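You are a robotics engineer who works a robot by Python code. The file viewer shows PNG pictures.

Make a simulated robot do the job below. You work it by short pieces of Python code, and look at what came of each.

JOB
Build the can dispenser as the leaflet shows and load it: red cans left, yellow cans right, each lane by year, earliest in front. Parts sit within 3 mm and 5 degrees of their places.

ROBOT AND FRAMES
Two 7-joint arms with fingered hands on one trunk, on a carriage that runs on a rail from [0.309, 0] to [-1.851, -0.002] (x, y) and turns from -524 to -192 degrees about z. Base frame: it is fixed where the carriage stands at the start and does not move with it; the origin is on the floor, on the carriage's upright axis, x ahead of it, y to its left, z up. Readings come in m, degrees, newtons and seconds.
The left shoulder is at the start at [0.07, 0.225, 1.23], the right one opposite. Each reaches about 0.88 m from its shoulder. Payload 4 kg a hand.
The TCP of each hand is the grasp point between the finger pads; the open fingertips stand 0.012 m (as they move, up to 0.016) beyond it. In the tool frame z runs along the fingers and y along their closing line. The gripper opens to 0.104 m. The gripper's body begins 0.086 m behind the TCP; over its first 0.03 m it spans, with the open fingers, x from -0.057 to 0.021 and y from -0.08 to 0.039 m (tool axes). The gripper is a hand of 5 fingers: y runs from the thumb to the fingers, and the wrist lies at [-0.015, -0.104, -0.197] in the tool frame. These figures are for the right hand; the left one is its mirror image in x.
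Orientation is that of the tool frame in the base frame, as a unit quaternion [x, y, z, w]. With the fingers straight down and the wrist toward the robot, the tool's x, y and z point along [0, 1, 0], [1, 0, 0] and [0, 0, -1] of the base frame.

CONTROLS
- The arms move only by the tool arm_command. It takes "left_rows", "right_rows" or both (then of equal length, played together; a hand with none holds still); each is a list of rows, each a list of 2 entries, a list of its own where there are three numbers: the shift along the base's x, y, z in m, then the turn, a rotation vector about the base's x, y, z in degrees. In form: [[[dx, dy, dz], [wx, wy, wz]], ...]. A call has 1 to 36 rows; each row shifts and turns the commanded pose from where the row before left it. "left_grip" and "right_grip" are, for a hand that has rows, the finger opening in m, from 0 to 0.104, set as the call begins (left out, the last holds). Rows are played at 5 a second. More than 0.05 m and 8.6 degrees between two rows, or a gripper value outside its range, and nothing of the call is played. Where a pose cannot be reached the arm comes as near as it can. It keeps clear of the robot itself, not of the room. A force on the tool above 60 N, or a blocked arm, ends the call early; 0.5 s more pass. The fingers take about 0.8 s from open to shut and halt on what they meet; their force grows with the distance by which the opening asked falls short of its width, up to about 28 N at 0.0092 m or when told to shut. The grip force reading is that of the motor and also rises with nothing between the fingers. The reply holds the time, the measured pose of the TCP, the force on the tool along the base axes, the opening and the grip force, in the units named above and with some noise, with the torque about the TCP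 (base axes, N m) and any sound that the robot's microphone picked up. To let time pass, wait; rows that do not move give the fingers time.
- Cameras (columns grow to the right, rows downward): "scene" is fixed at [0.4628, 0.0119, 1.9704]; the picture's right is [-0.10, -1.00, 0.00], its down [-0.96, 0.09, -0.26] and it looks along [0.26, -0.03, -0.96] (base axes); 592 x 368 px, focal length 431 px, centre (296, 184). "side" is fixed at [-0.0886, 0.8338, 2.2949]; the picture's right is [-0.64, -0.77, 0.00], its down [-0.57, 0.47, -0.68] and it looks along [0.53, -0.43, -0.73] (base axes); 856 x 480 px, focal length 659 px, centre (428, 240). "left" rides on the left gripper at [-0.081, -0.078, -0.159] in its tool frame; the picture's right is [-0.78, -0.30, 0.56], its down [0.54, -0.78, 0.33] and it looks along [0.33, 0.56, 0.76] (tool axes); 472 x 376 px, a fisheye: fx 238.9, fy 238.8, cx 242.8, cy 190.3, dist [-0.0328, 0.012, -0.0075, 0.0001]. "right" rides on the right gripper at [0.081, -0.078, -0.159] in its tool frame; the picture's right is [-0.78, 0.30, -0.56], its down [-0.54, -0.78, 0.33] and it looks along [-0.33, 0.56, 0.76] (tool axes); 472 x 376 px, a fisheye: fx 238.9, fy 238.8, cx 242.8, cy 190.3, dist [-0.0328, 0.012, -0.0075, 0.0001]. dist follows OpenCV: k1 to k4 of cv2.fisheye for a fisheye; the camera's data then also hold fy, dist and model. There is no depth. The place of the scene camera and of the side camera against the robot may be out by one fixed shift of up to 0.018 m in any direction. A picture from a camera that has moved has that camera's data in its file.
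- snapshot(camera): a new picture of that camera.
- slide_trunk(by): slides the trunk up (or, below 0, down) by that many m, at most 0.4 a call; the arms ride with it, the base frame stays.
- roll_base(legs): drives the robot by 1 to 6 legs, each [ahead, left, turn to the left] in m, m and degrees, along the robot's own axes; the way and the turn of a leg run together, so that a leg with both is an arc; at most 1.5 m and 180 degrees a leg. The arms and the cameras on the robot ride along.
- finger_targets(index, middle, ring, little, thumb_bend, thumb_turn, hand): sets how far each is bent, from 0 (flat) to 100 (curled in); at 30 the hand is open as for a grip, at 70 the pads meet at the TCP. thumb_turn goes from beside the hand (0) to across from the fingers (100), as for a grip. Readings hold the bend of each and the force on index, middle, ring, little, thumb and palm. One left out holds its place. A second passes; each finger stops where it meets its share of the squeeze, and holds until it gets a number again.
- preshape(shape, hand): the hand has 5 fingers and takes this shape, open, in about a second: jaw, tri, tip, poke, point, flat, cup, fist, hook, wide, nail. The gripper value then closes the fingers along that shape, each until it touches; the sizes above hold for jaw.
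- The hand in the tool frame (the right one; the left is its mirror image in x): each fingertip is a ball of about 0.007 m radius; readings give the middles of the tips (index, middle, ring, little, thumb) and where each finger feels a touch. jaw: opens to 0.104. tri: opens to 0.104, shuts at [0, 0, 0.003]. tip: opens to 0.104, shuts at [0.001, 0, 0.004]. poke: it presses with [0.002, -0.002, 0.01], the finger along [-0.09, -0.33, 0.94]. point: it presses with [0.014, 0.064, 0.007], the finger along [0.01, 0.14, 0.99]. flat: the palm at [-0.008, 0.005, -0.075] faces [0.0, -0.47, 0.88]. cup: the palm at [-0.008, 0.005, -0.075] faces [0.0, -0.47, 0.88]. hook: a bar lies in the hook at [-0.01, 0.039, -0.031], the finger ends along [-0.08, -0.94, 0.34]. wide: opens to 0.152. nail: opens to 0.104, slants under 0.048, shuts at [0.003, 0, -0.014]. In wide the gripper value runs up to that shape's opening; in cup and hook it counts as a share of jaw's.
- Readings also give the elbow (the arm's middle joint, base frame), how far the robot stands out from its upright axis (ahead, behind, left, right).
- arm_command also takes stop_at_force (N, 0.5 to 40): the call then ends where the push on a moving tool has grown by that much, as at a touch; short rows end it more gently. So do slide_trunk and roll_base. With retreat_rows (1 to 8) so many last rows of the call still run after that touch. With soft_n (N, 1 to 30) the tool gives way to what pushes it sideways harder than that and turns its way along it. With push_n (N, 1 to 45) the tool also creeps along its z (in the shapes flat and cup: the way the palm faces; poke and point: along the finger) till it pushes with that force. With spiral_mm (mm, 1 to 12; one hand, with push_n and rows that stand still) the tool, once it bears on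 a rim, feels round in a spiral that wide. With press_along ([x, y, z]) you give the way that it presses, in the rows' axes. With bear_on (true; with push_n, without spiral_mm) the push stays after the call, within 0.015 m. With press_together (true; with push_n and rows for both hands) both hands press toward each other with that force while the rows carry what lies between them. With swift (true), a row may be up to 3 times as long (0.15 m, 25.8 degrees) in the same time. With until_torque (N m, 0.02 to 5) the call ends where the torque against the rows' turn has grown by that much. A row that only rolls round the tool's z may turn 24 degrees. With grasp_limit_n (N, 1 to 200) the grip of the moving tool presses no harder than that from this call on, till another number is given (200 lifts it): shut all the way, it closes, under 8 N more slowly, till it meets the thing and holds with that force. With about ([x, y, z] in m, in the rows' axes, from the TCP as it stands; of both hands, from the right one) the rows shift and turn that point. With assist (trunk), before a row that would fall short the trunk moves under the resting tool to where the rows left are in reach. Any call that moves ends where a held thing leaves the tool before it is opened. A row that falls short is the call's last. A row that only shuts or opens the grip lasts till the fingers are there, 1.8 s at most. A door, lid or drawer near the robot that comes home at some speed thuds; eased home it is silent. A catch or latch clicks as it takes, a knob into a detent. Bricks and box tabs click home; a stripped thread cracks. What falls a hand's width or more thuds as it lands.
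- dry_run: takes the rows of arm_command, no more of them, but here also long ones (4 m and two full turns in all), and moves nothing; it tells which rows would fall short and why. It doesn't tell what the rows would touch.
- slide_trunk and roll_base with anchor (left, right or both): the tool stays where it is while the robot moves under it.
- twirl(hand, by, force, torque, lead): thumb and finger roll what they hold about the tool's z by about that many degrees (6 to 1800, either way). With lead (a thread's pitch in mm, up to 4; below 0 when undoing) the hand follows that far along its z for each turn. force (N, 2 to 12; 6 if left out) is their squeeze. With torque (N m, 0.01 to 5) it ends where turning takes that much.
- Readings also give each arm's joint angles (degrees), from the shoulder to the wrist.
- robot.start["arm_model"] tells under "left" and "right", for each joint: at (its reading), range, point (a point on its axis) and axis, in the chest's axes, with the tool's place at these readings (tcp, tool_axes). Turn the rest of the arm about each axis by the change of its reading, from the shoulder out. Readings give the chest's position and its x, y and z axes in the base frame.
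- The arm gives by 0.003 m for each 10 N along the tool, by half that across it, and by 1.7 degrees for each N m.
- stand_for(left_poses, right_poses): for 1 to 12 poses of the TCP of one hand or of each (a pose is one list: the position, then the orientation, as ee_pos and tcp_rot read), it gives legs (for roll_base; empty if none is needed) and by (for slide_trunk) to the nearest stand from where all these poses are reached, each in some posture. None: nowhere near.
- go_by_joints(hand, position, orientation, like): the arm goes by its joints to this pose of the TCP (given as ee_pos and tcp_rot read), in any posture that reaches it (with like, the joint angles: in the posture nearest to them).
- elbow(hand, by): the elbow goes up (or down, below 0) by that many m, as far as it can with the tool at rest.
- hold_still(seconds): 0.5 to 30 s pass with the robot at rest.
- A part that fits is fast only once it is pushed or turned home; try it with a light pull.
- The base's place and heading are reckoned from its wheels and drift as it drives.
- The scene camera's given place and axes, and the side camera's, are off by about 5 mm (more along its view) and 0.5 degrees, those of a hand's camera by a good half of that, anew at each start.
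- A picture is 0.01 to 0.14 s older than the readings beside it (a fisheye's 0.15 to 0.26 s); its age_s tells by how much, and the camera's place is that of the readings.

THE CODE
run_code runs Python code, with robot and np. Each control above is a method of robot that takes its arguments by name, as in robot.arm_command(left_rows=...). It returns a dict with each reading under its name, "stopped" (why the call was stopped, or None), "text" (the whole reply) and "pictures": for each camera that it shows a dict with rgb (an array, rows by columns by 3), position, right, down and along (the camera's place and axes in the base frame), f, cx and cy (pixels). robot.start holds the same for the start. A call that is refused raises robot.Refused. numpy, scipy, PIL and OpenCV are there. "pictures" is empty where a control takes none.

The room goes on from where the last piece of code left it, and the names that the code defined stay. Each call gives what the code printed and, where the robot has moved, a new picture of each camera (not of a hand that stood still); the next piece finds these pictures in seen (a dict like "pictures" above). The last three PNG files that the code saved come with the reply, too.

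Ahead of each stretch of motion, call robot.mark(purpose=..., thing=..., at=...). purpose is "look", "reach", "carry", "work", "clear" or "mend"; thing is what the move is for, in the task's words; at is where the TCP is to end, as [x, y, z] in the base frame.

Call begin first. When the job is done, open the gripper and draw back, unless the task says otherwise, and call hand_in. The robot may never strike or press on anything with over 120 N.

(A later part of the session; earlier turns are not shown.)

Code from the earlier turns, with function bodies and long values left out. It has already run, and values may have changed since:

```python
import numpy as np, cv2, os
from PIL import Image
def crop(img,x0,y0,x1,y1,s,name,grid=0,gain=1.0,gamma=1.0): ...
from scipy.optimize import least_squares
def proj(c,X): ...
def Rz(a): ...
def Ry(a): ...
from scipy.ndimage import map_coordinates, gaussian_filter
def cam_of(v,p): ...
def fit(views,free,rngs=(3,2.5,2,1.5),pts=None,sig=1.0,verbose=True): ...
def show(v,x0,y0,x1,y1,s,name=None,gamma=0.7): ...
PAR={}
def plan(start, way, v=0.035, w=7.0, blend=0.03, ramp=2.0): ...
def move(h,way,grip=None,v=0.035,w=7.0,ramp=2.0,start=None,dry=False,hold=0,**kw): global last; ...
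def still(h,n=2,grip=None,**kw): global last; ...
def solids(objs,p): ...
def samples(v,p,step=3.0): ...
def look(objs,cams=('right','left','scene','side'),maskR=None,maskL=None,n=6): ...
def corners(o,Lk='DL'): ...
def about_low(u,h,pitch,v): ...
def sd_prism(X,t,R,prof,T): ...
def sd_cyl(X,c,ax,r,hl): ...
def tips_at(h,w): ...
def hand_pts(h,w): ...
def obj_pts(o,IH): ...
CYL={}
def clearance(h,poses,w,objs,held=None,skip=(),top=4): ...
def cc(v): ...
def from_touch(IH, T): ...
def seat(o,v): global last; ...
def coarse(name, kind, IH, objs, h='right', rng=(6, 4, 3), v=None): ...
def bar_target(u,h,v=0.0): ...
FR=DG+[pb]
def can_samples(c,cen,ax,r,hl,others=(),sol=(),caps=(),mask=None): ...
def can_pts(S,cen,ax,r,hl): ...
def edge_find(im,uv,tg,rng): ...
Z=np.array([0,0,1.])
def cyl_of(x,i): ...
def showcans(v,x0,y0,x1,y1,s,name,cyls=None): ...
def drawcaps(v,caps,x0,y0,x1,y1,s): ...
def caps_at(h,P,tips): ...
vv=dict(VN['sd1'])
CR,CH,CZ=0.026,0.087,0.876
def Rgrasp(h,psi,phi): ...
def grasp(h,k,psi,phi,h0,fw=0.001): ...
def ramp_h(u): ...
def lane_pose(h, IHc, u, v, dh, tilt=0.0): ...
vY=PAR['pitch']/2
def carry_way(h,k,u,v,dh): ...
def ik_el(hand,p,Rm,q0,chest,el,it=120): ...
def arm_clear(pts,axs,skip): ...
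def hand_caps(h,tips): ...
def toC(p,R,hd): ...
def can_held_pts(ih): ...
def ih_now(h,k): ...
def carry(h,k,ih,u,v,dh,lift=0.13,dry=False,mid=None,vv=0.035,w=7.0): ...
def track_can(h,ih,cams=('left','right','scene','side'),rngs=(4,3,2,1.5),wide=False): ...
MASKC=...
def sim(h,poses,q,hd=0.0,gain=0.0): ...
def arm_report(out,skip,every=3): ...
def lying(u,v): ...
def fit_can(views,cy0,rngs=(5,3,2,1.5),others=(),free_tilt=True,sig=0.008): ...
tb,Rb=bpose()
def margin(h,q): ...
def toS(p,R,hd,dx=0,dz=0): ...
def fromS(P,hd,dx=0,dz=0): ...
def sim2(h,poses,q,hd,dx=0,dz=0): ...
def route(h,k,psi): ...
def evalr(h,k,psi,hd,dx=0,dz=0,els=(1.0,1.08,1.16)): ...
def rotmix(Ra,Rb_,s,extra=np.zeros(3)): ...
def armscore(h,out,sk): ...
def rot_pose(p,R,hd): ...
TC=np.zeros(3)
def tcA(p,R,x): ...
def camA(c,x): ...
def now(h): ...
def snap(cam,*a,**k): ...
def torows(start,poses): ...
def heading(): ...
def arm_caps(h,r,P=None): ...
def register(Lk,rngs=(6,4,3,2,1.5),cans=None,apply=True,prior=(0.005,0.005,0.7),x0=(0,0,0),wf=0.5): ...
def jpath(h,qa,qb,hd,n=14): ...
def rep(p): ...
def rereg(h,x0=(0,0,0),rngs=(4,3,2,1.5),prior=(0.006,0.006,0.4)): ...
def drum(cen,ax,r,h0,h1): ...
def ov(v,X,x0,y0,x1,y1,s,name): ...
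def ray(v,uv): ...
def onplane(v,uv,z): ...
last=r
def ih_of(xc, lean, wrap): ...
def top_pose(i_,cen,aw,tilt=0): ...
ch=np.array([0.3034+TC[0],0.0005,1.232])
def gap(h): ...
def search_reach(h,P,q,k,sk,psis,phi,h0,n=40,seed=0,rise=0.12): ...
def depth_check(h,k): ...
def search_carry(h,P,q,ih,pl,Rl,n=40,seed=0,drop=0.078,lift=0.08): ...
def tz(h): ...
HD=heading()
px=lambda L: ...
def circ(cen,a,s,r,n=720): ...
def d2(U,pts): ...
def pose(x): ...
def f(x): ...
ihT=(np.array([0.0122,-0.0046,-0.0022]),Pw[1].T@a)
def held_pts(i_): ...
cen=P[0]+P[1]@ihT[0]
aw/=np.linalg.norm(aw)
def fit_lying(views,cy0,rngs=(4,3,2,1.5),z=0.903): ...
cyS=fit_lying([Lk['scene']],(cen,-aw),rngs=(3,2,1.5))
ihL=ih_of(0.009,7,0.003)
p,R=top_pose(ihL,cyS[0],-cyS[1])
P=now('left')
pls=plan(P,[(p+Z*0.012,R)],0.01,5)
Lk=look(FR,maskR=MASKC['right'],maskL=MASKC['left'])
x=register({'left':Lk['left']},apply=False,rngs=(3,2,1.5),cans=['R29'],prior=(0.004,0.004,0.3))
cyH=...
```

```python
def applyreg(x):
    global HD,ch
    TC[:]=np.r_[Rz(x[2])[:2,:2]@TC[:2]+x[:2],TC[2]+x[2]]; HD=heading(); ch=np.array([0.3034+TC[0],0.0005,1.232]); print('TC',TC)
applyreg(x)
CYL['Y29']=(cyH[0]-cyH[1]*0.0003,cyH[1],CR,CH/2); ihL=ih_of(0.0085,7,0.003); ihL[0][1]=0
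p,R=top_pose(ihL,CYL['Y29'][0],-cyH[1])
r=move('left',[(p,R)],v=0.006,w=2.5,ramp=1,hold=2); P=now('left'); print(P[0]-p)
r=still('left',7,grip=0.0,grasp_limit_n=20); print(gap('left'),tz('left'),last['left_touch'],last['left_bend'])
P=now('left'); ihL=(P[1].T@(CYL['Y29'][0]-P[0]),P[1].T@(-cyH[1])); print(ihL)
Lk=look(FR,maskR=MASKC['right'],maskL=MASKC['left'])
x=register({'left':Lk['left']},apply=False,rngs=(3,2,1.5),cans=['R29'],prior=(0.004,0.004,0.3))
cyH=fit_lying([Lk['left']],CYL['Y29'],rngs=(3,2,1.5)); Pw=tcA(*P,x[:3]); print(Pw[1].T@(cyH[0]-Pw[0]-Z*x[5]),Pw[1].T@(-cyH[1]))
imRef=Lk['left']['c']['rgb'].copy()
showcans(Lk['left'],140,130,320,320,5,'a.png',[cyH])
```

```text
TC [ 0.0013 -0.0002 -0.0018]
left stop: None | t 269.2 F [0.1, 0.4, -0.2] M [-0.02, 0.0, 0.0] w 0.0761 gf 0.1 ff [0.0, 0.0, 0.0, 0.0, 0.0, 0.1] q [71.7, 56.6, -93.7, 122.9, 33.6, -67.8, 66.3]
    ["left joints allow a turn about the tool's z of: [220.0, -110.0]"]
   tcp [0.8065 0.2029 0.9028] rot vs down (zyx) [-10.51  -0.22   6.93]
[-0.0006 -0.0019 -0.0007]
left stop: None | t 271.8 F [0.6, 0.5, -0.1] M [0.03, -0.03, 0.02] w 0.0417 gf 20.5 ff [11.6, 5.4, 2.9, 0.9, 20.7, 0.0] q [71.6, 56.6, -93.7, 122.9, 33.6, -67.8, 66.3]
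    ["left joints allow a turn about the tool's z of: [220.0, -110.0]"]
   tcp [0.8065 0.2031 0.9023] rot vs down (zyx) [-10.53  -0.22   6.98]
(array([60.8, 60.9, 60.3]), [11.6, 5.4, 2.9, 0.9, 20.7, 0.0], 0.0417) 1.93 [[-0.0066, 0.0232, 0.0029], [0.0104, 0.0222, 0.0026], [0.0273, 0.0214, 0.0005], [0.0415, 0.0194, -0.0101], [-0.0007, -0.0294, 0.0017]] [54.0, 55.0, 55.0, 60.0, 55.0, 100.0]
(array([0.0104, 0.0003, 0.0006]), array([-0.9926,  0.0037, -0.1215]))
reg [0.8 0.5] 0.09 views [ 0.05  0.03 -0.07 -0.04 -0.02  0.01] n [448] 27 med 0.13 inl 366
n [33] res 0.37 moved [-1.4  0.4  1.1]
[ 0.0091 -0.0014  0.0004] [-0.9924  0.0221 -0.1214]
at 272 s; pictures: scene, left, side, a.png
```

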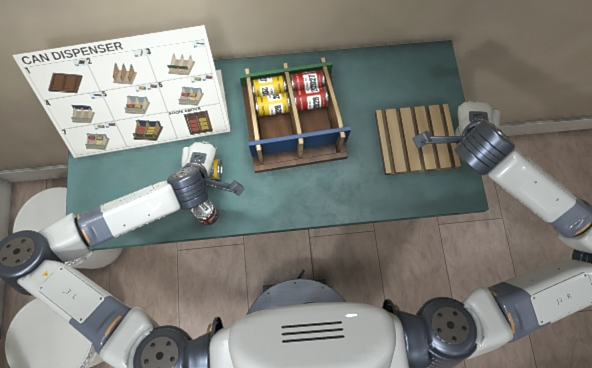

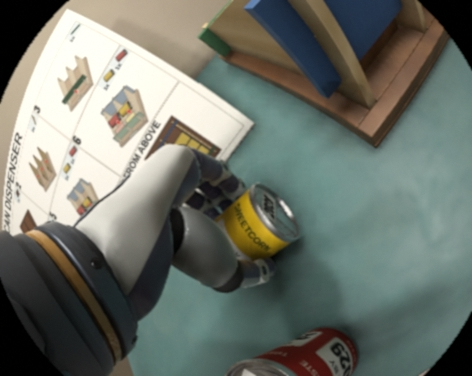

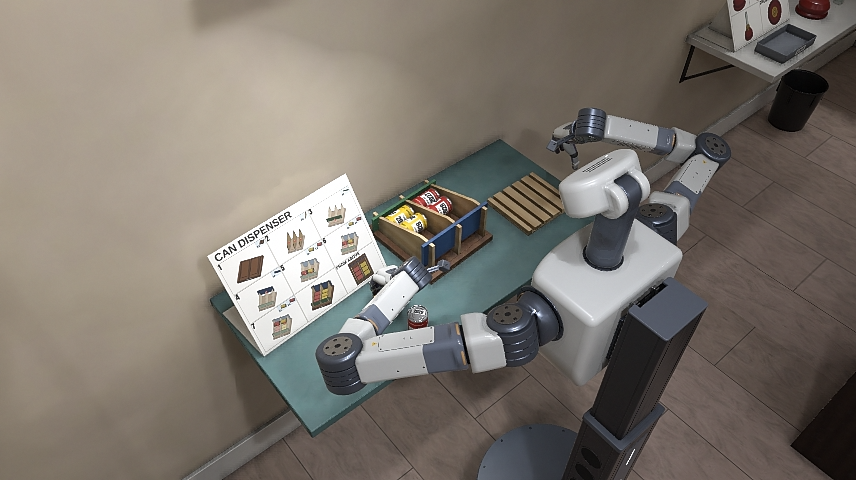

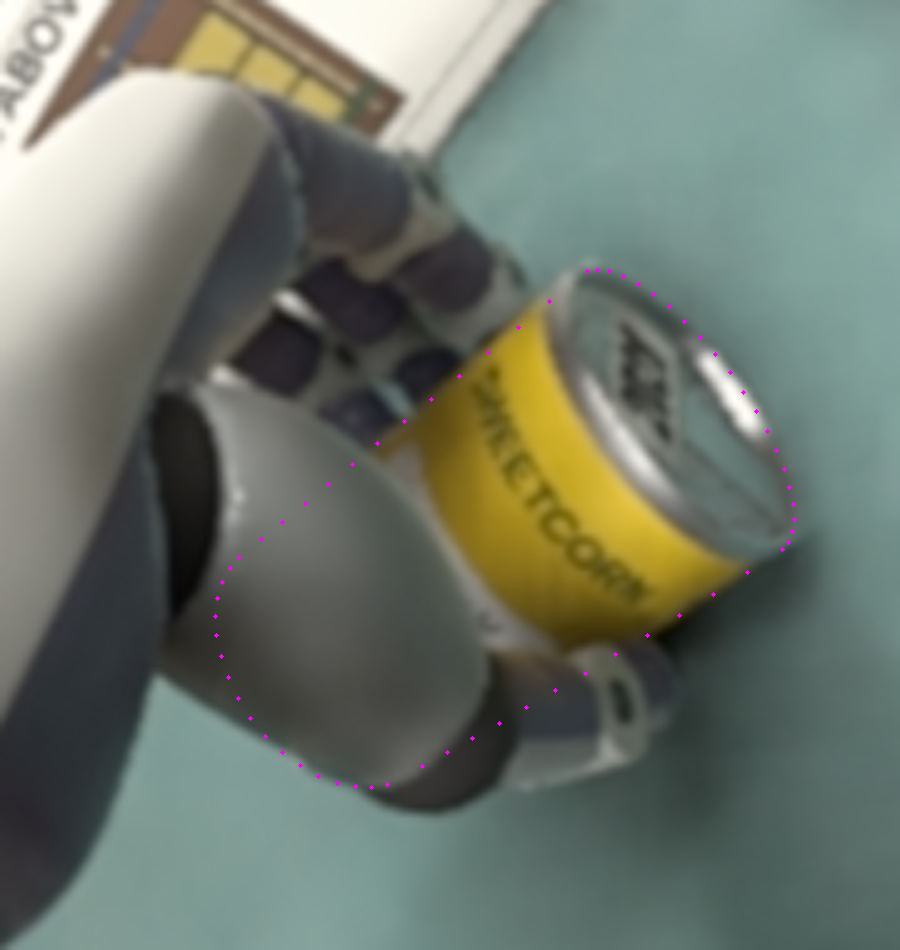

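```python
CYL.pop('Y29',None); a_=np.array([-0.9925,0.008,-0.1215]); ihL=(np.array([0.0089,-0.003,0.0005]),a_/np.linalg.norm(a_))
P=now('left'); qL=last['left_joint angles']; ih0=(ihL[0]*[1,0,1],ihL[1])
pl,Rl=lane_pose('left',ih0,-0.040,vY,0.098,0)
way=[(np.r_[P[0][:2],1.055],P[1]),(np.r_[pl[:2],1.062],Rl),(pl,Rl)]
pls=plan(P,way,0.025,5,ramp=4); cl=clearance('left',pls[6:],0.052,FR,held=can_held_pts(ihL),top=4); print(len(pls),cl); arm_report(sim('left',pls,qL,hd=HD),[],5)
d=robot.dry_run(left_rows=torows(P,pls+[(pl-Z*0.04,Rl),(pl-Z*0.078,Rl)]))['text']; print(d)
if 'every row is in reach' in d and cl[0][0]>10:
    robot.mark(purpose='carry',thing='yellow 2029 can',at=rep(pl-Z*0.076))
    r=move('left',way,v=0.025,w=5,ramp=4,hold=2); print(gap('left'),tz('left'),last['left_touch'])
    Lk=rereg('left',x0=(0,0,0)); imNow=Lk['left']['c']['rgb']
    A=cv2.resize(imRef[170:280,205:315],None,fx=6,fy=6,interpolation=cv2.INTER_CUBIC); B=cv2.resize(imNow[170:280,205:315],None,fx=6,fy=6,interpolation=cv2.INTER_CUBIC)
    B=(255*(B/255.)**0.7).astype(np.uint8); W=np.hstack([A,B]).copy()
    for g in range(0,1320,60): W[:,g:g+1]=(W[:,g:g+1]*0.6+[102,0,102]).astype(np.uint8)
    for g in range(0,660,60): W[g:g+1]=(W[g:g+1]*0.6+[102,0,102]).astype(np.uint8)
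    Image.fromarray(W).save('a.png'); show(Lk['left'],100,20,460,376,3,'c.png')
```

```text
20 [(12.2, 'p1', 'held', 13), (12.3, 'p2', 'held', 13), (24.4, 'pb', 'held', 5), (71.0, 'Y28L', 'index2', 13)]
0 [ 72.  56. -94. 123.  33. -68.  66.] err 0.000 elbow [0.57 0.5  1.17] (228, 'table') (79, 'R29', 'drum')
5 [ 82.  58. -88. 127.  48. -75.  61.] err 0.000 elbow [0.57 0.5  1.2 ] (265, 'table') (170, 'R29', 'drum')
10 [ 89.  44. -84. 120.  55. -87.  67.] err 0.000 elbow [0.63 0.45 1.23] (276, 'R29') (235, 'R29', 'drum')
15 [ 90.  21. -86. 101.  53. -93.  76.] err 0.000 elbow [0.7  0.33 1.23] (216, 'R29') (231, 'R29', 'forearm')
19 [ 88.  16. -87.  95.  51. -93.  78.] err 0.000 elbow [0.71 0.3  1.22] (201, 'R29') (220, 'R29', 'forearm')
every row is in reach
left fingertips at the last pose, as now bent (base frame): [[0.92, 0.004, 0.957], [0.919, 0.021, 0.959], [0.918, 0.036, 0.965], [0.913, 0.049, 0.979], [0.859, 0.005, 0.959]]
left stop: None | t 276.3 F [-0.4, -1.0, -1.4] M [-0.03, -0.03, -0.03] w 0.0408 gf 19.7 ff [10.6, 5.6, 3.3, 0.6, 20.3, 0.0] q [87.4, 16.3, -86.0, 95.1, 50.3, -93.5, 77.5]
    ["left joints allow a turn about the tool's z of: [160.0, -100.0]"]
   tcp [0.893  0.0076 1.04  ] rot vs down (zyx) [3.53 0.05 6.94]
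(array([62.1, 62.2, 61.4]), [10.6, 5.6, 3.3, 0.6, 20.3, 0.0], 0.0408) 2.48 [[-0.0062, 0.0223, 0.0027], [0.0111, 0.0233, 0.0035], [0.028, 0.0224, 0.0011], [0.0425, 0.0186, -0.0089], [-0.0004, -0.0289, 0.0026]]
reg [-0.7  1.9] 0.06 views [-0.02  0.05 -2.23 -0.2   0.04 -0.  ] n [919] 0 med 0.23 inl 498
TC [0.0005 0.0017 0.0539]
at 276 s; pictures: scene, left, side, a.png, c.png
```

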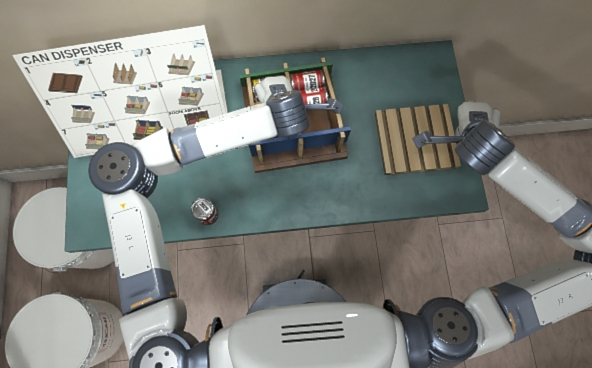

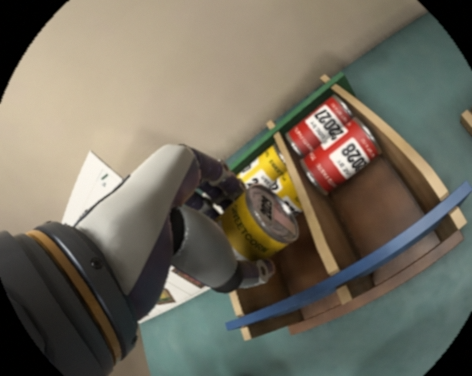

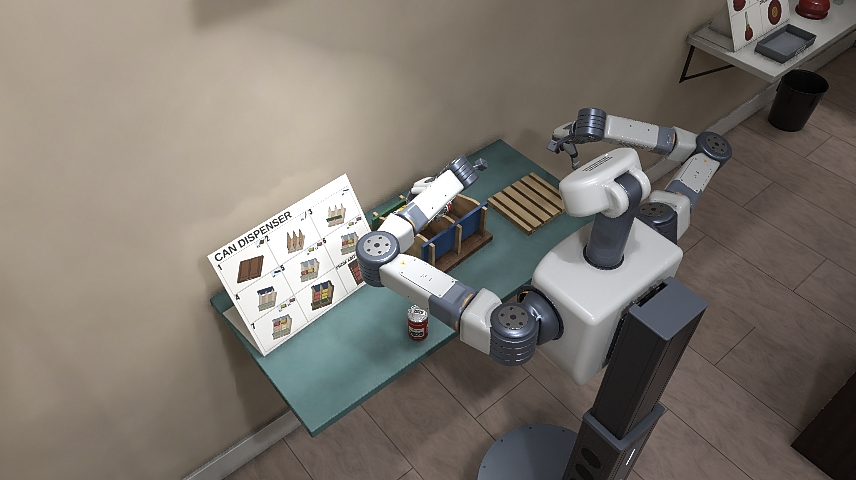

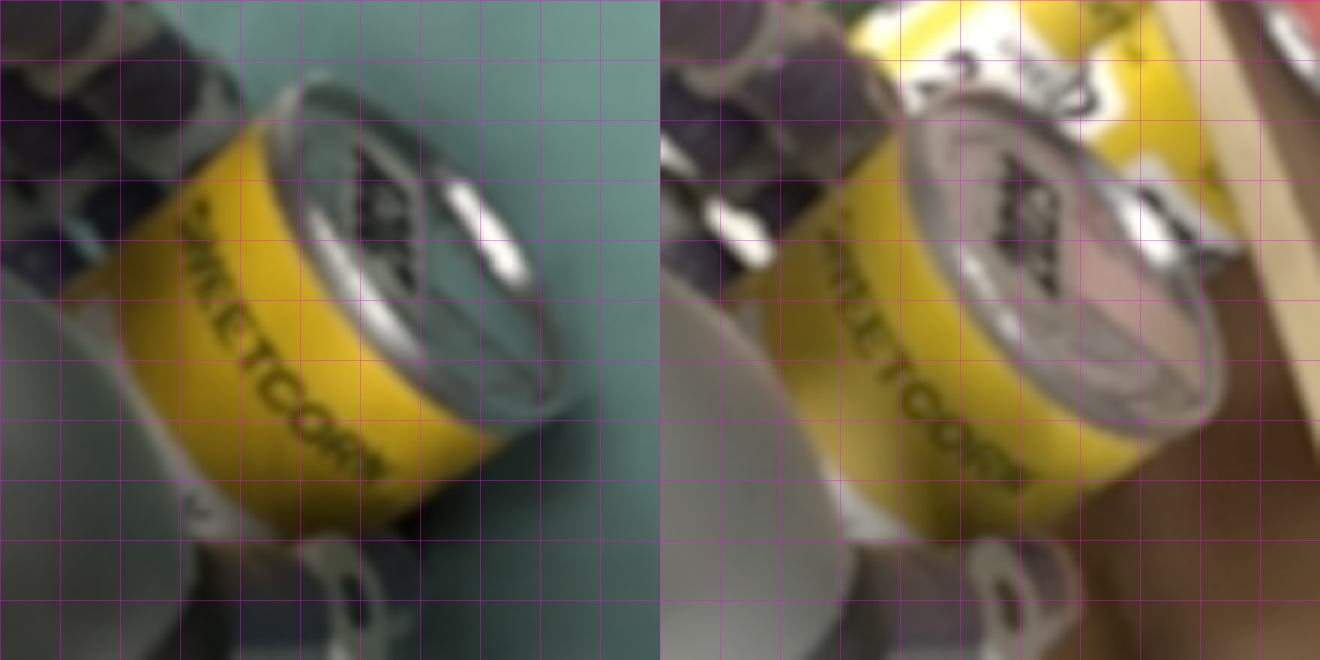

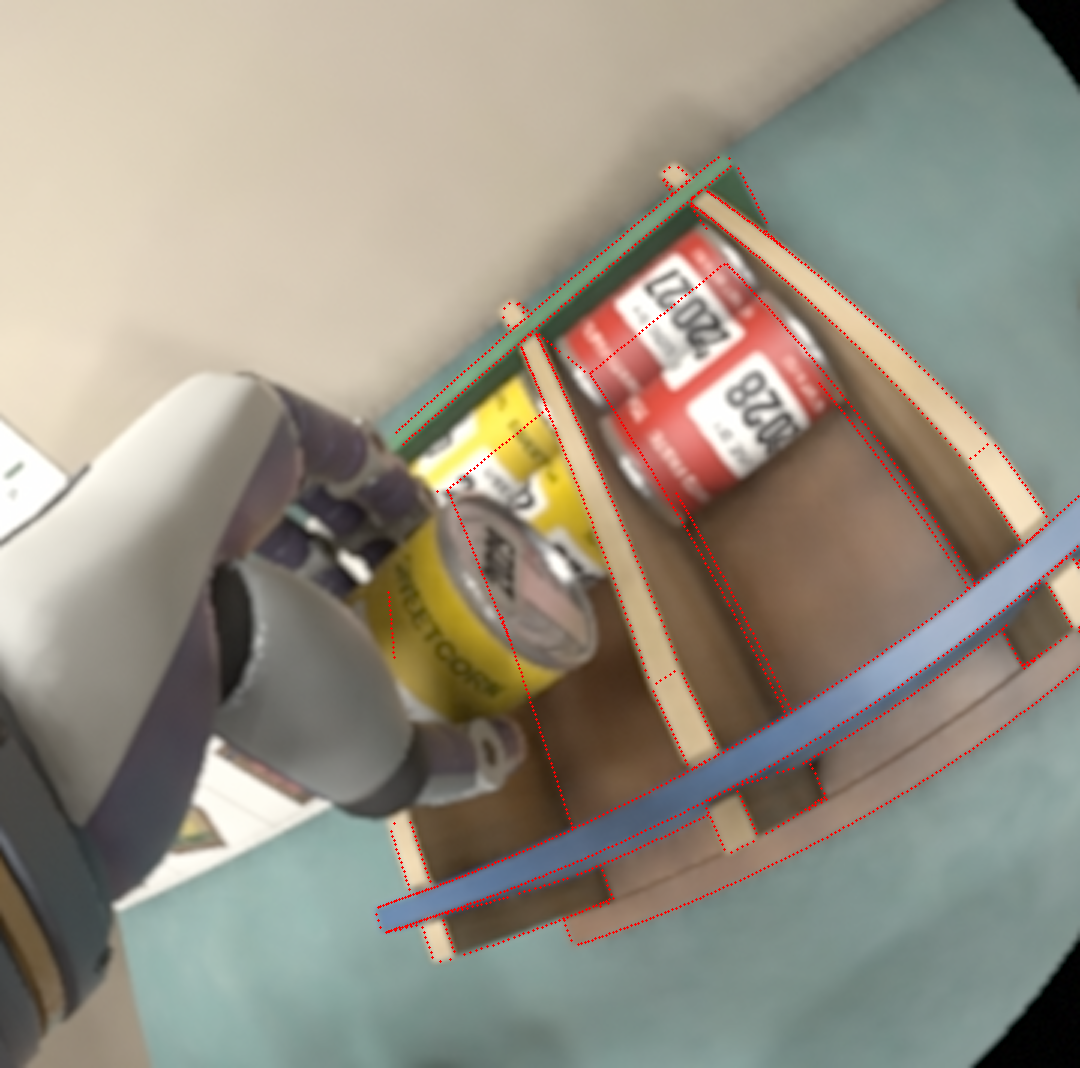

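```python
vN=Lk['left']; cN=cam_of(vN,PAR); nN=vN['name']
def tool_cam(v,P):
    # hand camera in the tool frame, without the view's own small offset
    v2=dict(v); v2['c']=v['c0'] if 'c0' in v else v['c']; v2['name']='none'; c=dict(cam_of(v2,PAR))
    for k in ('right','down','along'): c[k]=P[1].T@np.array(c[k])
    c['position']=P[1].T@(np.array(c['position'])-P[0]); return c
vv=look(FR,cams=('left',),maskR=MASKC['right'],maskL=MASKC['left'])['left']; cT=tool_cam(vv,now('left')); print(cT['position'])
def hp(im):
    g=np.log(im.astype(np.float32).mean(2)+8); return g-cv2.GaussianBlur(g,(0,0),2.5)
def surf(i_):
    cen,a=i_; e1=np.cross(a,[0,1,0]); e1/=np.linalg.norm(e1); e2=np.cross(a,e1); X=[];N=[]
    for s in np.arange(0.010,0.0425,0.0005):
        for t in np.linspace(0,2*np.pi,260): n=np.cos(t)*e1+np.sin(t)*e2; X.append(cen+a*s+n*0.0255); N.append(n)
    for x_ in np.arange(-0.02,0.02,0.0005):
        for y_ in np.arange(-0.02,0.02,0.0005):
            if x_**2+y_**2<0.02**2: X.append(cen+a*(CH/2-0.002)+x_*e1+y_*e2); N.append(a)
    X=np.array(X); N=np.array(N); d=cT['position']-X; d/=np.linalg.norm(d,axis=1)[:,None]; return X[(d*N).sum(1)>0.3]
from scipy.ndimage import map_coordinates
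from scipy.optimize import minimize
def pivot_fit(imA,imB,i_):
    X=surf(i_); U=proj(cT,X); A=hp(imA); B=hp(imB); ok=(U[:,1]<255)&(U[:,0]>232+np.maximum(0,U[:,1]-232)*0.45); X=X[ok]; U=U[ok]
    a=map_coordinates(A,[U[:,1],U[:,0]],order=1); a=np.clip(a,-0.25,0.08); g=np.array([0.002,i_[0][1],0.002])
    mv=lambda X,x:(X-g)@Ry(-x[0]).T+g+np.array([x[1],x[2],x[3]])*1e-3
    def cost(x):
        V=proj(cT,mv(X,x)); b=np.clip(map_coordinates(B,[V[:,1],V[:,0]],order=1),-0.25,0.08); return -np.corrcoef(a,b)[0,1]+0.01*(x[1]**2/1+x[2]**2/1+x[3]**2/4)
    S=[minimize(cost,[t0,0,0,0],method='Nelder-Mead',options=dict(initial_simplex=np.vstack([[t0,0,0,0],[t0,0,0,0]+np.eye(4)*[1.5,0.7,0.7,0.7]]),xatol=0.02,fatol=1e-4)) for t0 in (0,3,6,9)]
    for s in S: print('pivot',s.x.round(2),round(s.fun,3))
    x=min(S,key=lambda s:s.fun).x; return mv(i_[0][None],x)[0],Ry(-x[0])@i_[1]
ihN=pivot_fit(imRef,imNow,ihL); print(ihN,np.degrees(np.arcsin(-ihN[1][2])))
def ovtool(im,i_,name):
    big=cv2.resize(im[170:280,205:315],None,fx=8,fy=8,interpolation=cv2.INTER_CUBIC); big=(255*(big/255.)**0.7).astype(np.uint8).copy()
    for s_,r_ in ((CH/2,CR),(CH/2-0.004,CR-0.0004)):
        for u in proj(cT,circ(i_[0],i_[1],s_,r_,70)): cv2.circle(big,(int((u[0]-205+0.5)*8),int((u[1]-170+0.5)*8)),2,(255,0,255) if r_==CR else (0,255,255),-1)
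    Image.fromarray(big).save(name)
ovtool(imRef,ihL,'a.png'); ovtool(imNow,ihN,'b.png')
```

```text
Traceback (most recent call last):
  File "code135", line 7, in <module>
    vv=look(FR,cams=('left',),maskR=MASKC['right'],maskL=MASKC['left'])['left']; cT=tool_cam(vv,now('left')); print(cT['position'])
                                                                                    ~~~~~~~~^^^^^^^^^^^^^^^^
  File "code135", line 4, in tool_cam
    v2=dict(v); v2['c']=v['c0'] if 'c0' in v else v['c']; v2['name']='none'; c=dict(cam_of(v2,PAR))
                                                                                    ~~~~~~^^^^^^^^
KeyError: 'none.x'
at 276 s; pictures: none, as the robot has not moved
```

```python
def tool_cam(v,P):
    c=dict(cam_of(v,PAR))
    for k in ('right','down','along'): c[k]=P[1].T@np.array(c[k])
    c['position']=P[1].T@(np.array(c['position'])-P[0]); return c
cT=tool_cam(vv,now('left')); print(cT['position'])
def hp(im):
    g=np.log(im.astype(np.float32).mean(2)+8); return g-cv2.GaussianBlur(g,(0,0),2.5)
def surf(i_):
    cen,a=i_; e1=np.cross(a,[0,1,0]); e1/=np.linalg.norm(e1); e2=np.cross(a,e1); X=[];N=[]
    for s in np.arange(0.010,0.0425,0.0005):
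        for t in np.linspace(0,2*np.pi,260): n=np.cos(t)*e1+np.sin(t)*e2; X.append(cen+a*s+n*0.0255); N.append(n)
    for x_ in np.arange(-0.02,0.02,0.0005):
        for y_ in np.arange(-0.02,0.02,0.0005):
            if x_**2+y_**2<0.02**2: X.append(cen+a*(CH/2-0.002)+x_*e1+y_*e2); N.append(a)
    X=np.array(X); N=np.array(N); d=cT['position']-X; d/=np.linalg.norm(d,axis=1)[:,None]; return X[(d*N).sum(1)>0.3]
from scipy.ndimage import map_coordinates
from scipy.optimize import minimize
def pivot_fit(imA,imB,i_):
    X=surf(i_); U=proj(cT,X); A=hp(imA); B=hp(imB); ok=(U[:,1]<255)&(U[:,0]>232+np.maximum(0,U[:,1]-232)*0.45); X=X[ok]; U=U[ok]
    a=map_coordinates(A,[U[:,1],U[:,0]],order=1); a=np.clip(a,-0.25,0.08); g=np.array([0.002,i_[0][1],0.002])
    mv=lambda X,x:(X-g)@Ry(-x[0]).T+g+np.array([x[1],x[2],x[3]])*1e-3
    def cost(x):
        V=proj(cT,mv(X,x)); b=np.clip(map_coordinates(B,[V[:,1],V[:,0]],order=1),-0.25,0.08); return -np.corrcoef(a,b)[0,1]+0.01*(x[1]**2/1+x[2]**2/1+x[3]**2/4)
    S=[minimize(cost,[t0,0,0,0],method='Nelder-Mead',options=dict(initial_simplex=np.vstack([[t0,0,0,0],[t0,0,0,0]+np.eye(4)*[1.5,0.7,0.7,0.7]]),xatol=0.02,fatol=1e-4)) for t0 in (0,3,6,9)]
    for s in S: print('pivot',s.x.round(2),round(s.fun,3))
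    x=min(S,key=lambda s:s.fun).x; return mv(i_[0][None],x)[0],Ry(-x[0])@i_[1]
ihN=pivot_fit(imRef,imNow,ihL); print(ihN,np.degrees(np.arcsin(-ihN[1][2])))
def ovtool(im,i_,name):
    big=cv2.resize(im[170:280,205:315],None,fx=8,fy=8,interpolation=cv2.INTER_CUBIC); big=(255*(big/255.)**0.7).astype(np.uint8).copy()
    for s_,r_ in ((CH/2,CR),(CH/2-0.004,CR-0.0004)):
        for u in proj(cT,circ(i_[0],i_[1],s_,r_,70)): cv2.circle(big,(int((u[0]-205+0.5)*8),int((u[1]-170+0.5)*8)),2,(255,0,255) if r_==CR else (0,255,255),-1)
    Image.fromarray(big).save(name)
ovtool(imRef,ihL,'a.png'); ovtool(imNow,ihN,'b.png')
```

```text
[-0.0815 -0.0795 -0.1598]
pivot [ 4.39  0.08 -0.71  0.19] -0.822
pivot [ 4.41  0.09 -0.68  0.25] -0.822
pivot [ 4.39  0.09 -0.7   0.21] -0.822
pivot [ 4.38  0.08 -0.71  0.19] -0.822
(array([ 0.0091, -0.0037,  0.0012]), array([-0.9804,  0.008 , -0.1971])) 11.367172805028892
at 276 s; pictures: a.png, b.png
```

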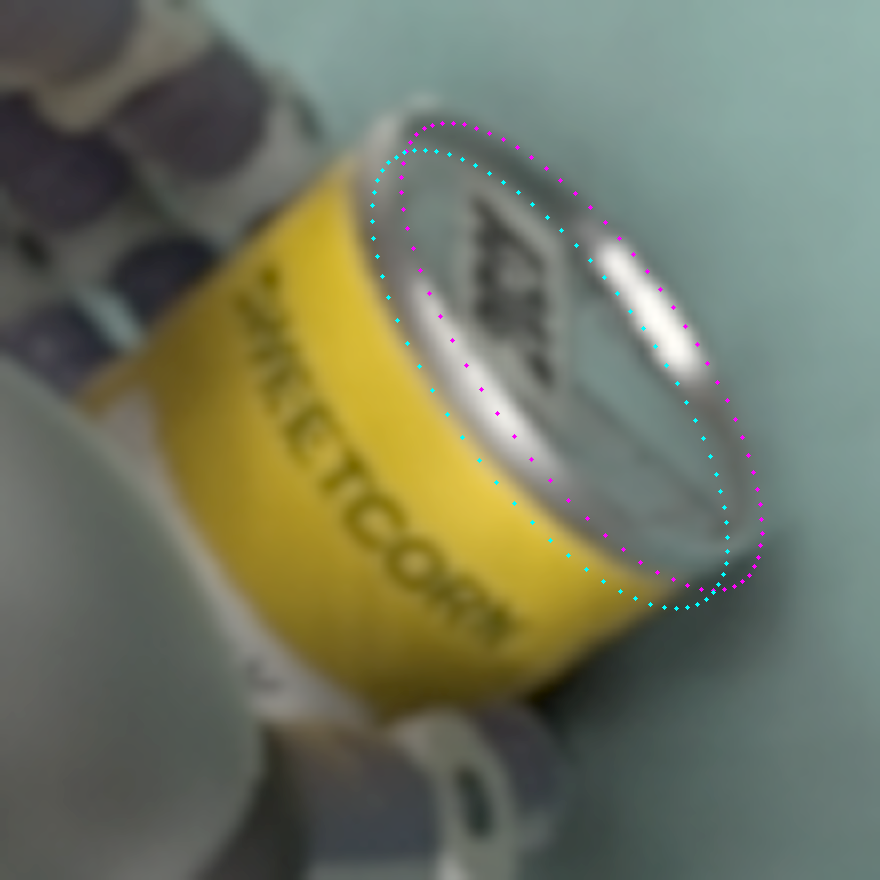

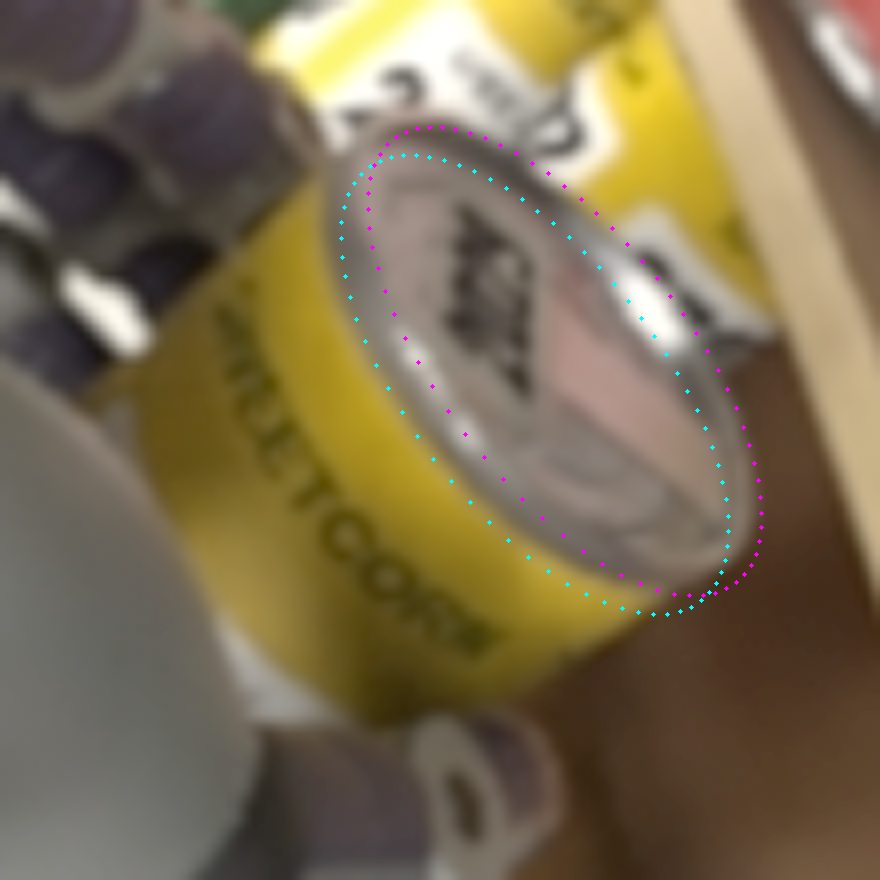

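```python
a_=np.array([-0.980,0.017,-0.203]); ihL=(ihN[0],a_/np.linalg.norm(a_)); ih0=(ihL[0]*[1,0,1],ihL[1]); HD=heading()
pl,Rl=lane_pose('left',ih0,-0.040,vY+0.0008,0.0240)
print(clearance('left',[(pl+Z*z,Rl) for z in (0,0.01,0.02,0.04,0.06,0.08)],0.0575,FR,top=4))
r=move('left',[(pl+Z*0.070,Rl),(pl+Z*0.050,Rl)],v=0.004,w=1.5,ramp=1,hold=1,stop_at_force=2.5)
print(now('left')[0]-pl,gap('left'),tz('left'))
Lk=look(FR,cams=('left',),maskR=MASKC['right'],maskL=MASKC['left']); x=register(Lk,apply=False,rngs=(3,2,1.5),prior=(0.004,0.004,0.3),wf=1.0)
im3=Lk['left']['c']['rgb']; ih3=pivot_fit(imNow,im3,ihN); print(ih3)
Pw=tcA(*now('left'),x[:3]); print('can',(Rb.T@(Pw[0]+Z*x[5]+Pw[1]@ih3[0]-tb)*1e3).round(1),(Rb.T@Pw[1]@ih3[1]).round(3))
show(Lk['left'],180,130,380,330,5,'c.png')
```

```text
[(4.4, 'pb', 'thumb0', 0), (4.5, 'Y28L', 'index2', 0), (9.5, 'p1', 'little2', 0), (12.7, 'p2', 'thumb0', 0)]
left stop: None | t 278.7 F [0.0, -0.5, -1.4] M [-0.03, 0.0, 0.01] w 0.0408 gf 19.9 ff [10.4, 6.2, 3.5, 0.7, 20.9, 0.0] q [87.8, 13.5, -90.3, 92.7, 49.4, -93.9, 76.9]
    ["left joints allow a turn about the tool's z of: [150.0, -90.0]"]
   tcp [0.892  0.0096 1.0136] rot vs down (zyx) [ 3.04  0.05 11.93]
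[-0.0005  0.0015  0.0489] (array([62.1, 62.2, 61.4]), [10.4, 6.2, 3.5, 0.7, 20.9, 0.0], 0.0408) 2.08
reg [ 0.1 -0.1] -0.13 views [ 0.01 -0.   -0.51 -0.26 -0.12 -0.02] n [989] 0 med 0.23 inl 537
pivot [-0.25  0.24  0.14 -0.  ] -0.82
pivot [-0.24  0.26  0.16  0.05] -0.82
pivot [-0.26  0.26  0.15  0.04] -0.82
pivot [ 7.39 -0.54  1.56 -2.69] -0.083
(array([ 0.0093, -0.0035,  0.0013]), array([-0.9812,  0.008 , -0.1927]))
can [-43.9  52.2 114.8] [-0.007 -1.    -0.014]
at 279 s; pictures: scene, left, side, c.png
```

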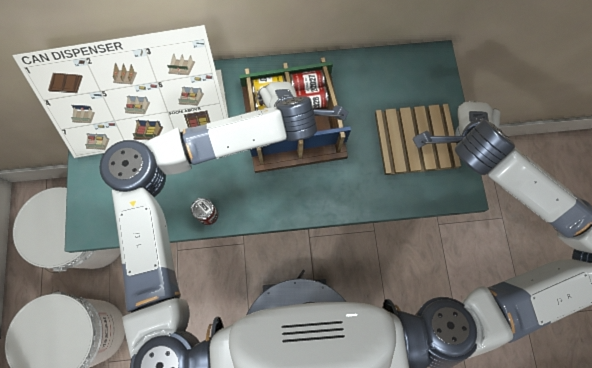

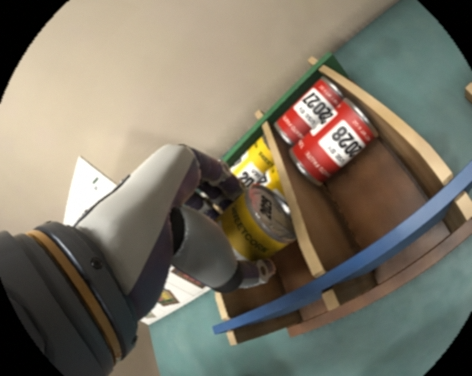

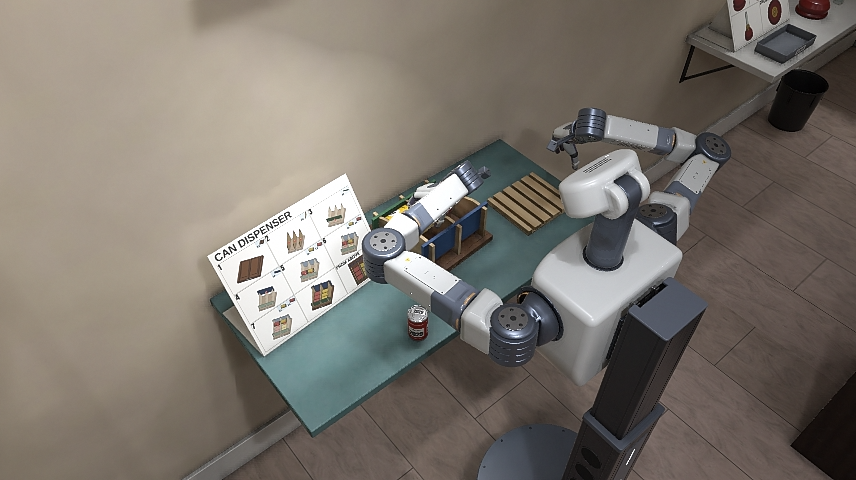

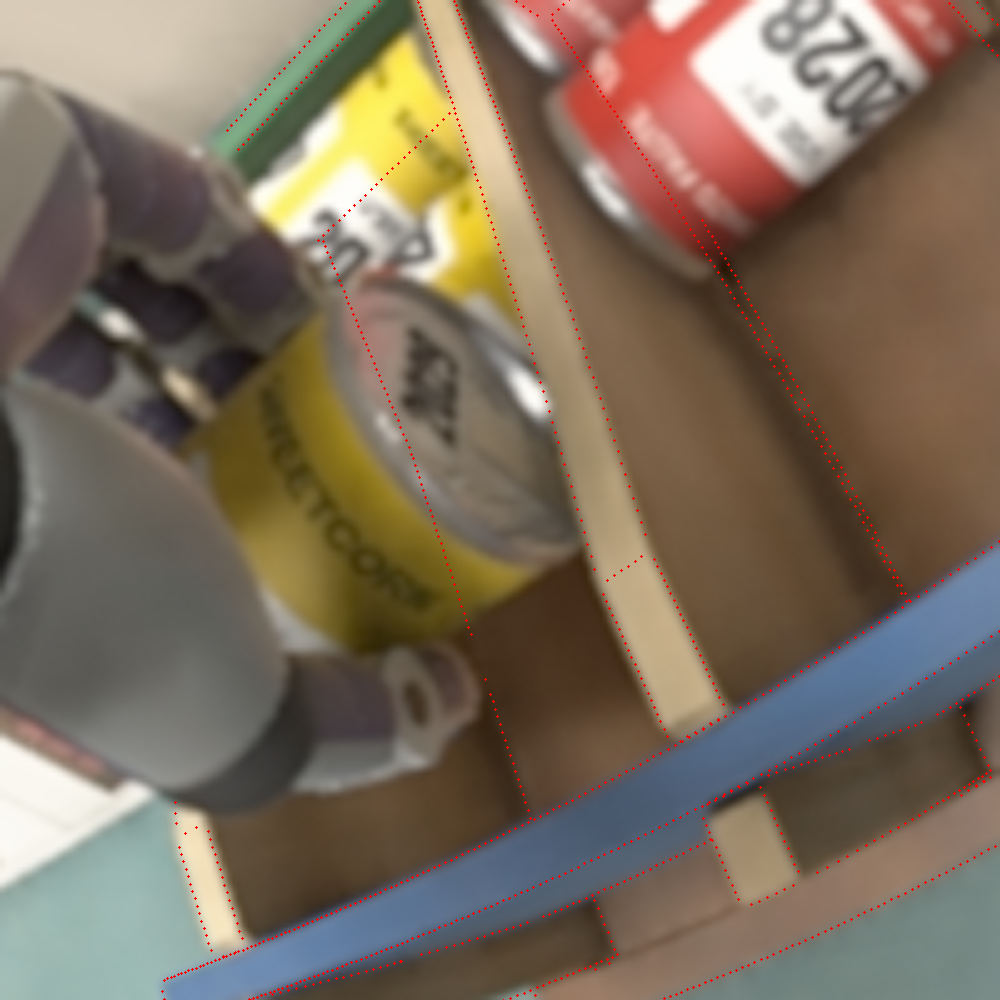

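```python
r=move('left',[(pl-Z*0.001,Rl)],v=0.005,w=1.5,ramp=1,hold=1,stop_at_force=2.5)
print(now('left')[0]-pl,gap('left'),tz('left'))
Lk=look(FR,cams=('left',),maskR=MASKC['right'],maskL=MASKC['left']); x=register(Lk,apply=False,rngs=(3,2,1.5),prior=(0.004,0.004,0.3),wf=1.0)
Pw=tcA(*now('left'),x[:3]); Pw=(Pw[0]+Z*x[5],Pw[1]); print('can',(Rb.T@(Pw[0]+Pw[1]@ih3[0]-tb)*1e3).round(1)); print(clearance('left',[Pw],0.0575,FR,top=4))
show(Lk['left'],140,110,380,376,4,'c.png')
```

```text
left stop: None | t 281.3 F [0.3, -0.4, -2.6] M [0.03, -0.02, 0.01] w 0.0407 gf 19.7 ff [10.3, 6.3, 3.8, 0.4, 20.9, 0.0] q [83.1, 13.2, -92.9, 91.2, 44.8, -90.4, 78.2]
    ["left joints allow a turn about the tool's z of: [150.0, -90.0]"]
   tcp [0.8947 0.008  0.9644] rot vs down (zyx) [ 2.44  0.12 11.82]
[ 0.0022 -0.0001 -0.0003] (array([62.1, 62.2, 61.6]), [10.3, 6.3, 3.8, 0.4, 20.9, 0.0], 0.0407) 2.47
reg [-0.8 -0.9] 0.01 views [-0.05 -0.06 -0.91 -0.21 -0.15  0.01] n [1103] 0 med 0.24 inl 579
can [-42.1  51.   65.2]
[(2.7, 'Y28L', 'index2', 0), (5.8, 'pb', 'thumb0', 0), (10.7, 'p1', 'little2', 0), (11.5, 'p2', 'thumb0', 0)]
at 281 s; pictures: scene, left, side, c.png
```

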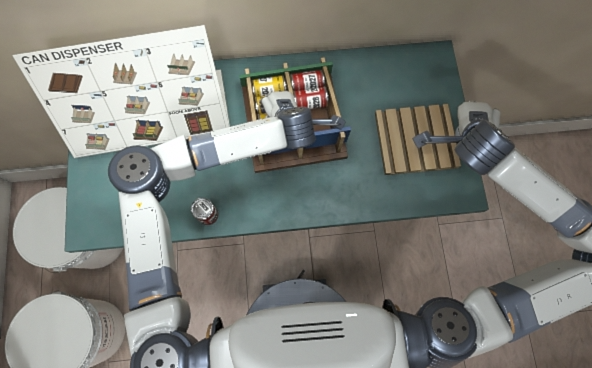

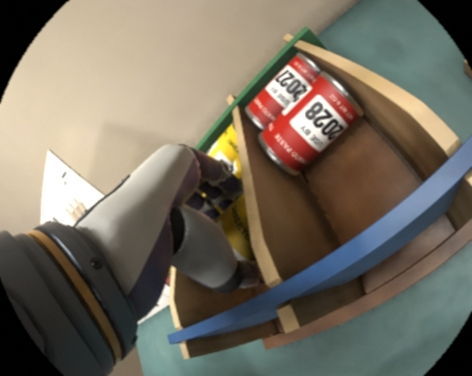

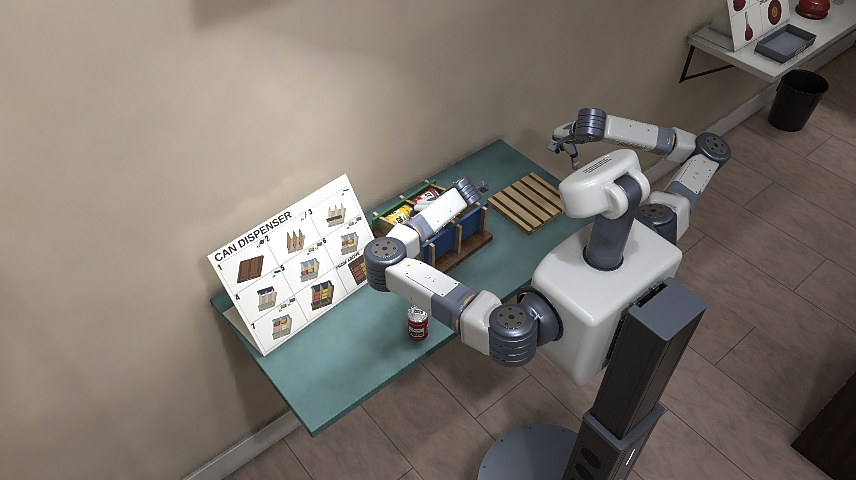

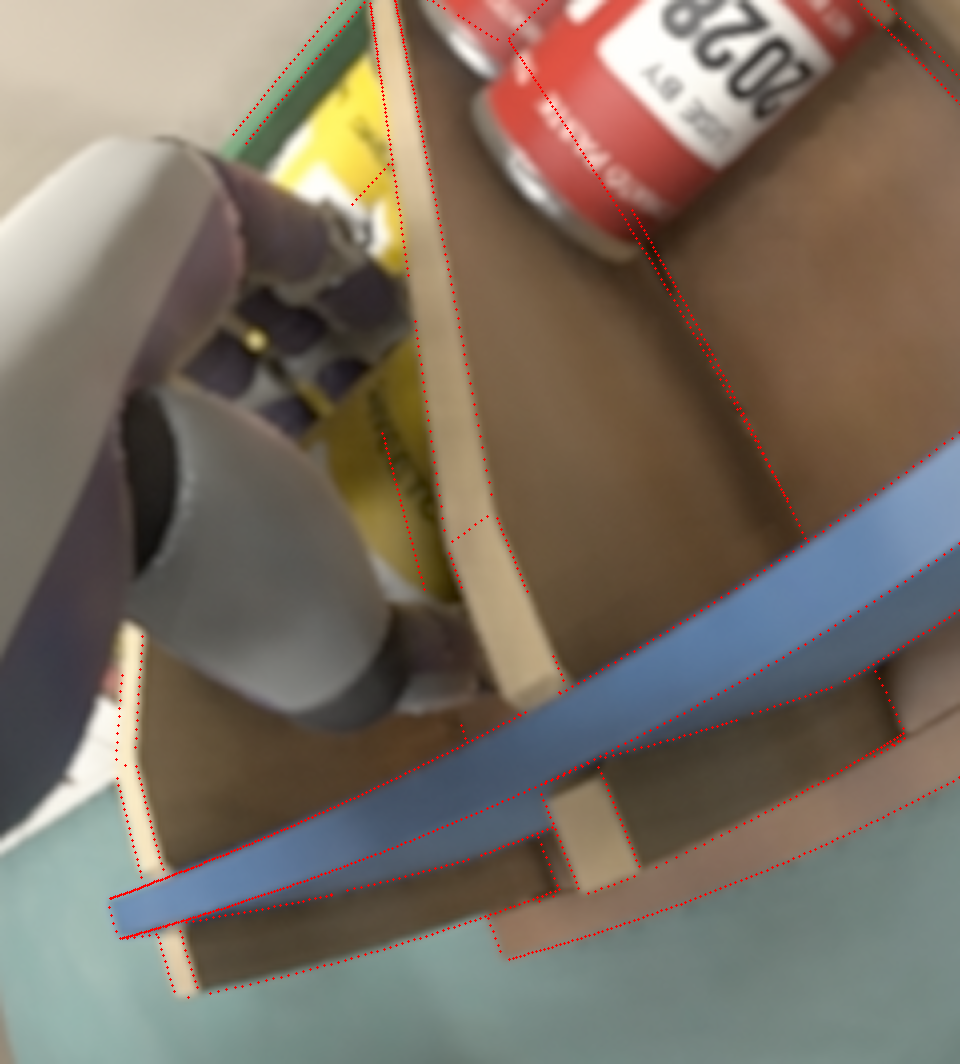

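```python
P=now('left')
robot.mark(purpose='clear',thing='yellow 2029 can',at=rep(P[0]+Z*0.095))
r=still('left',4,grip=0.057); print([l for l in r['text'].split('\n') if 'heard' in l])
crop(snap('left'),140,110,380,376,4,'a.png',gamma=0.7)
r=move('left',[(P[0]+Z*0.095+[0.001,0,0],P[1])],v=0.02,w=3,ramp=4,hold=1)
CYL['Y29L']=lying(-0.028,vY)
Lk=look(FR,maskR=MASKC['right'],maskL=MASKC['left']); fit([Lk['left']],[Lk['left']['name']],rngs=(3,2,1.5))
showcans(Lk['left'],140,60,420,360,3,'b.png',[CYL[k] for k in CYL if k.endswith('L')])
```

```text
left stop: None | t 283.0 F [0.1, 0.0, 0.4] M [-0.03, 0.0, -0.04] w 0.0575 gf 0.1 ff [0.4, 0.0, 0.0, 0.0, 0.0, 0.0] q [82.9, 13.5, -92.7, 91.6, 44.8, -90.2, 78.4]
    ["left joints allow a turn about the tool's z of: [150.0, -90.0]"]
   tcp [0.8925 0.0079 0.9648] rot vs down (zyx) [ 2.49  0.08 11.32]
[]
left stop: None | t 285.3 F [0.2, -0.5, 0.7] M [-0.09, 0.0, -0.02] w 0.058 gf 0.2 ff [0.0, 0.0, 0.0, 0.1, 0.1, 0.1] q [90.7, 13.3, -87.2, 91.8, 52.3, -96.1, 73.7]
    ["left joints allow a turn about the tool's z of: [150.0, -90.0]"]
   tcp [0.8954 0.0069 1.0595] rot vs down (zyx) [ 2.41  0.11 11.9 ]
left88 950 med|r| 0.32;
at 285 s; pictures: scene, left, side, a.png, b.png
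```

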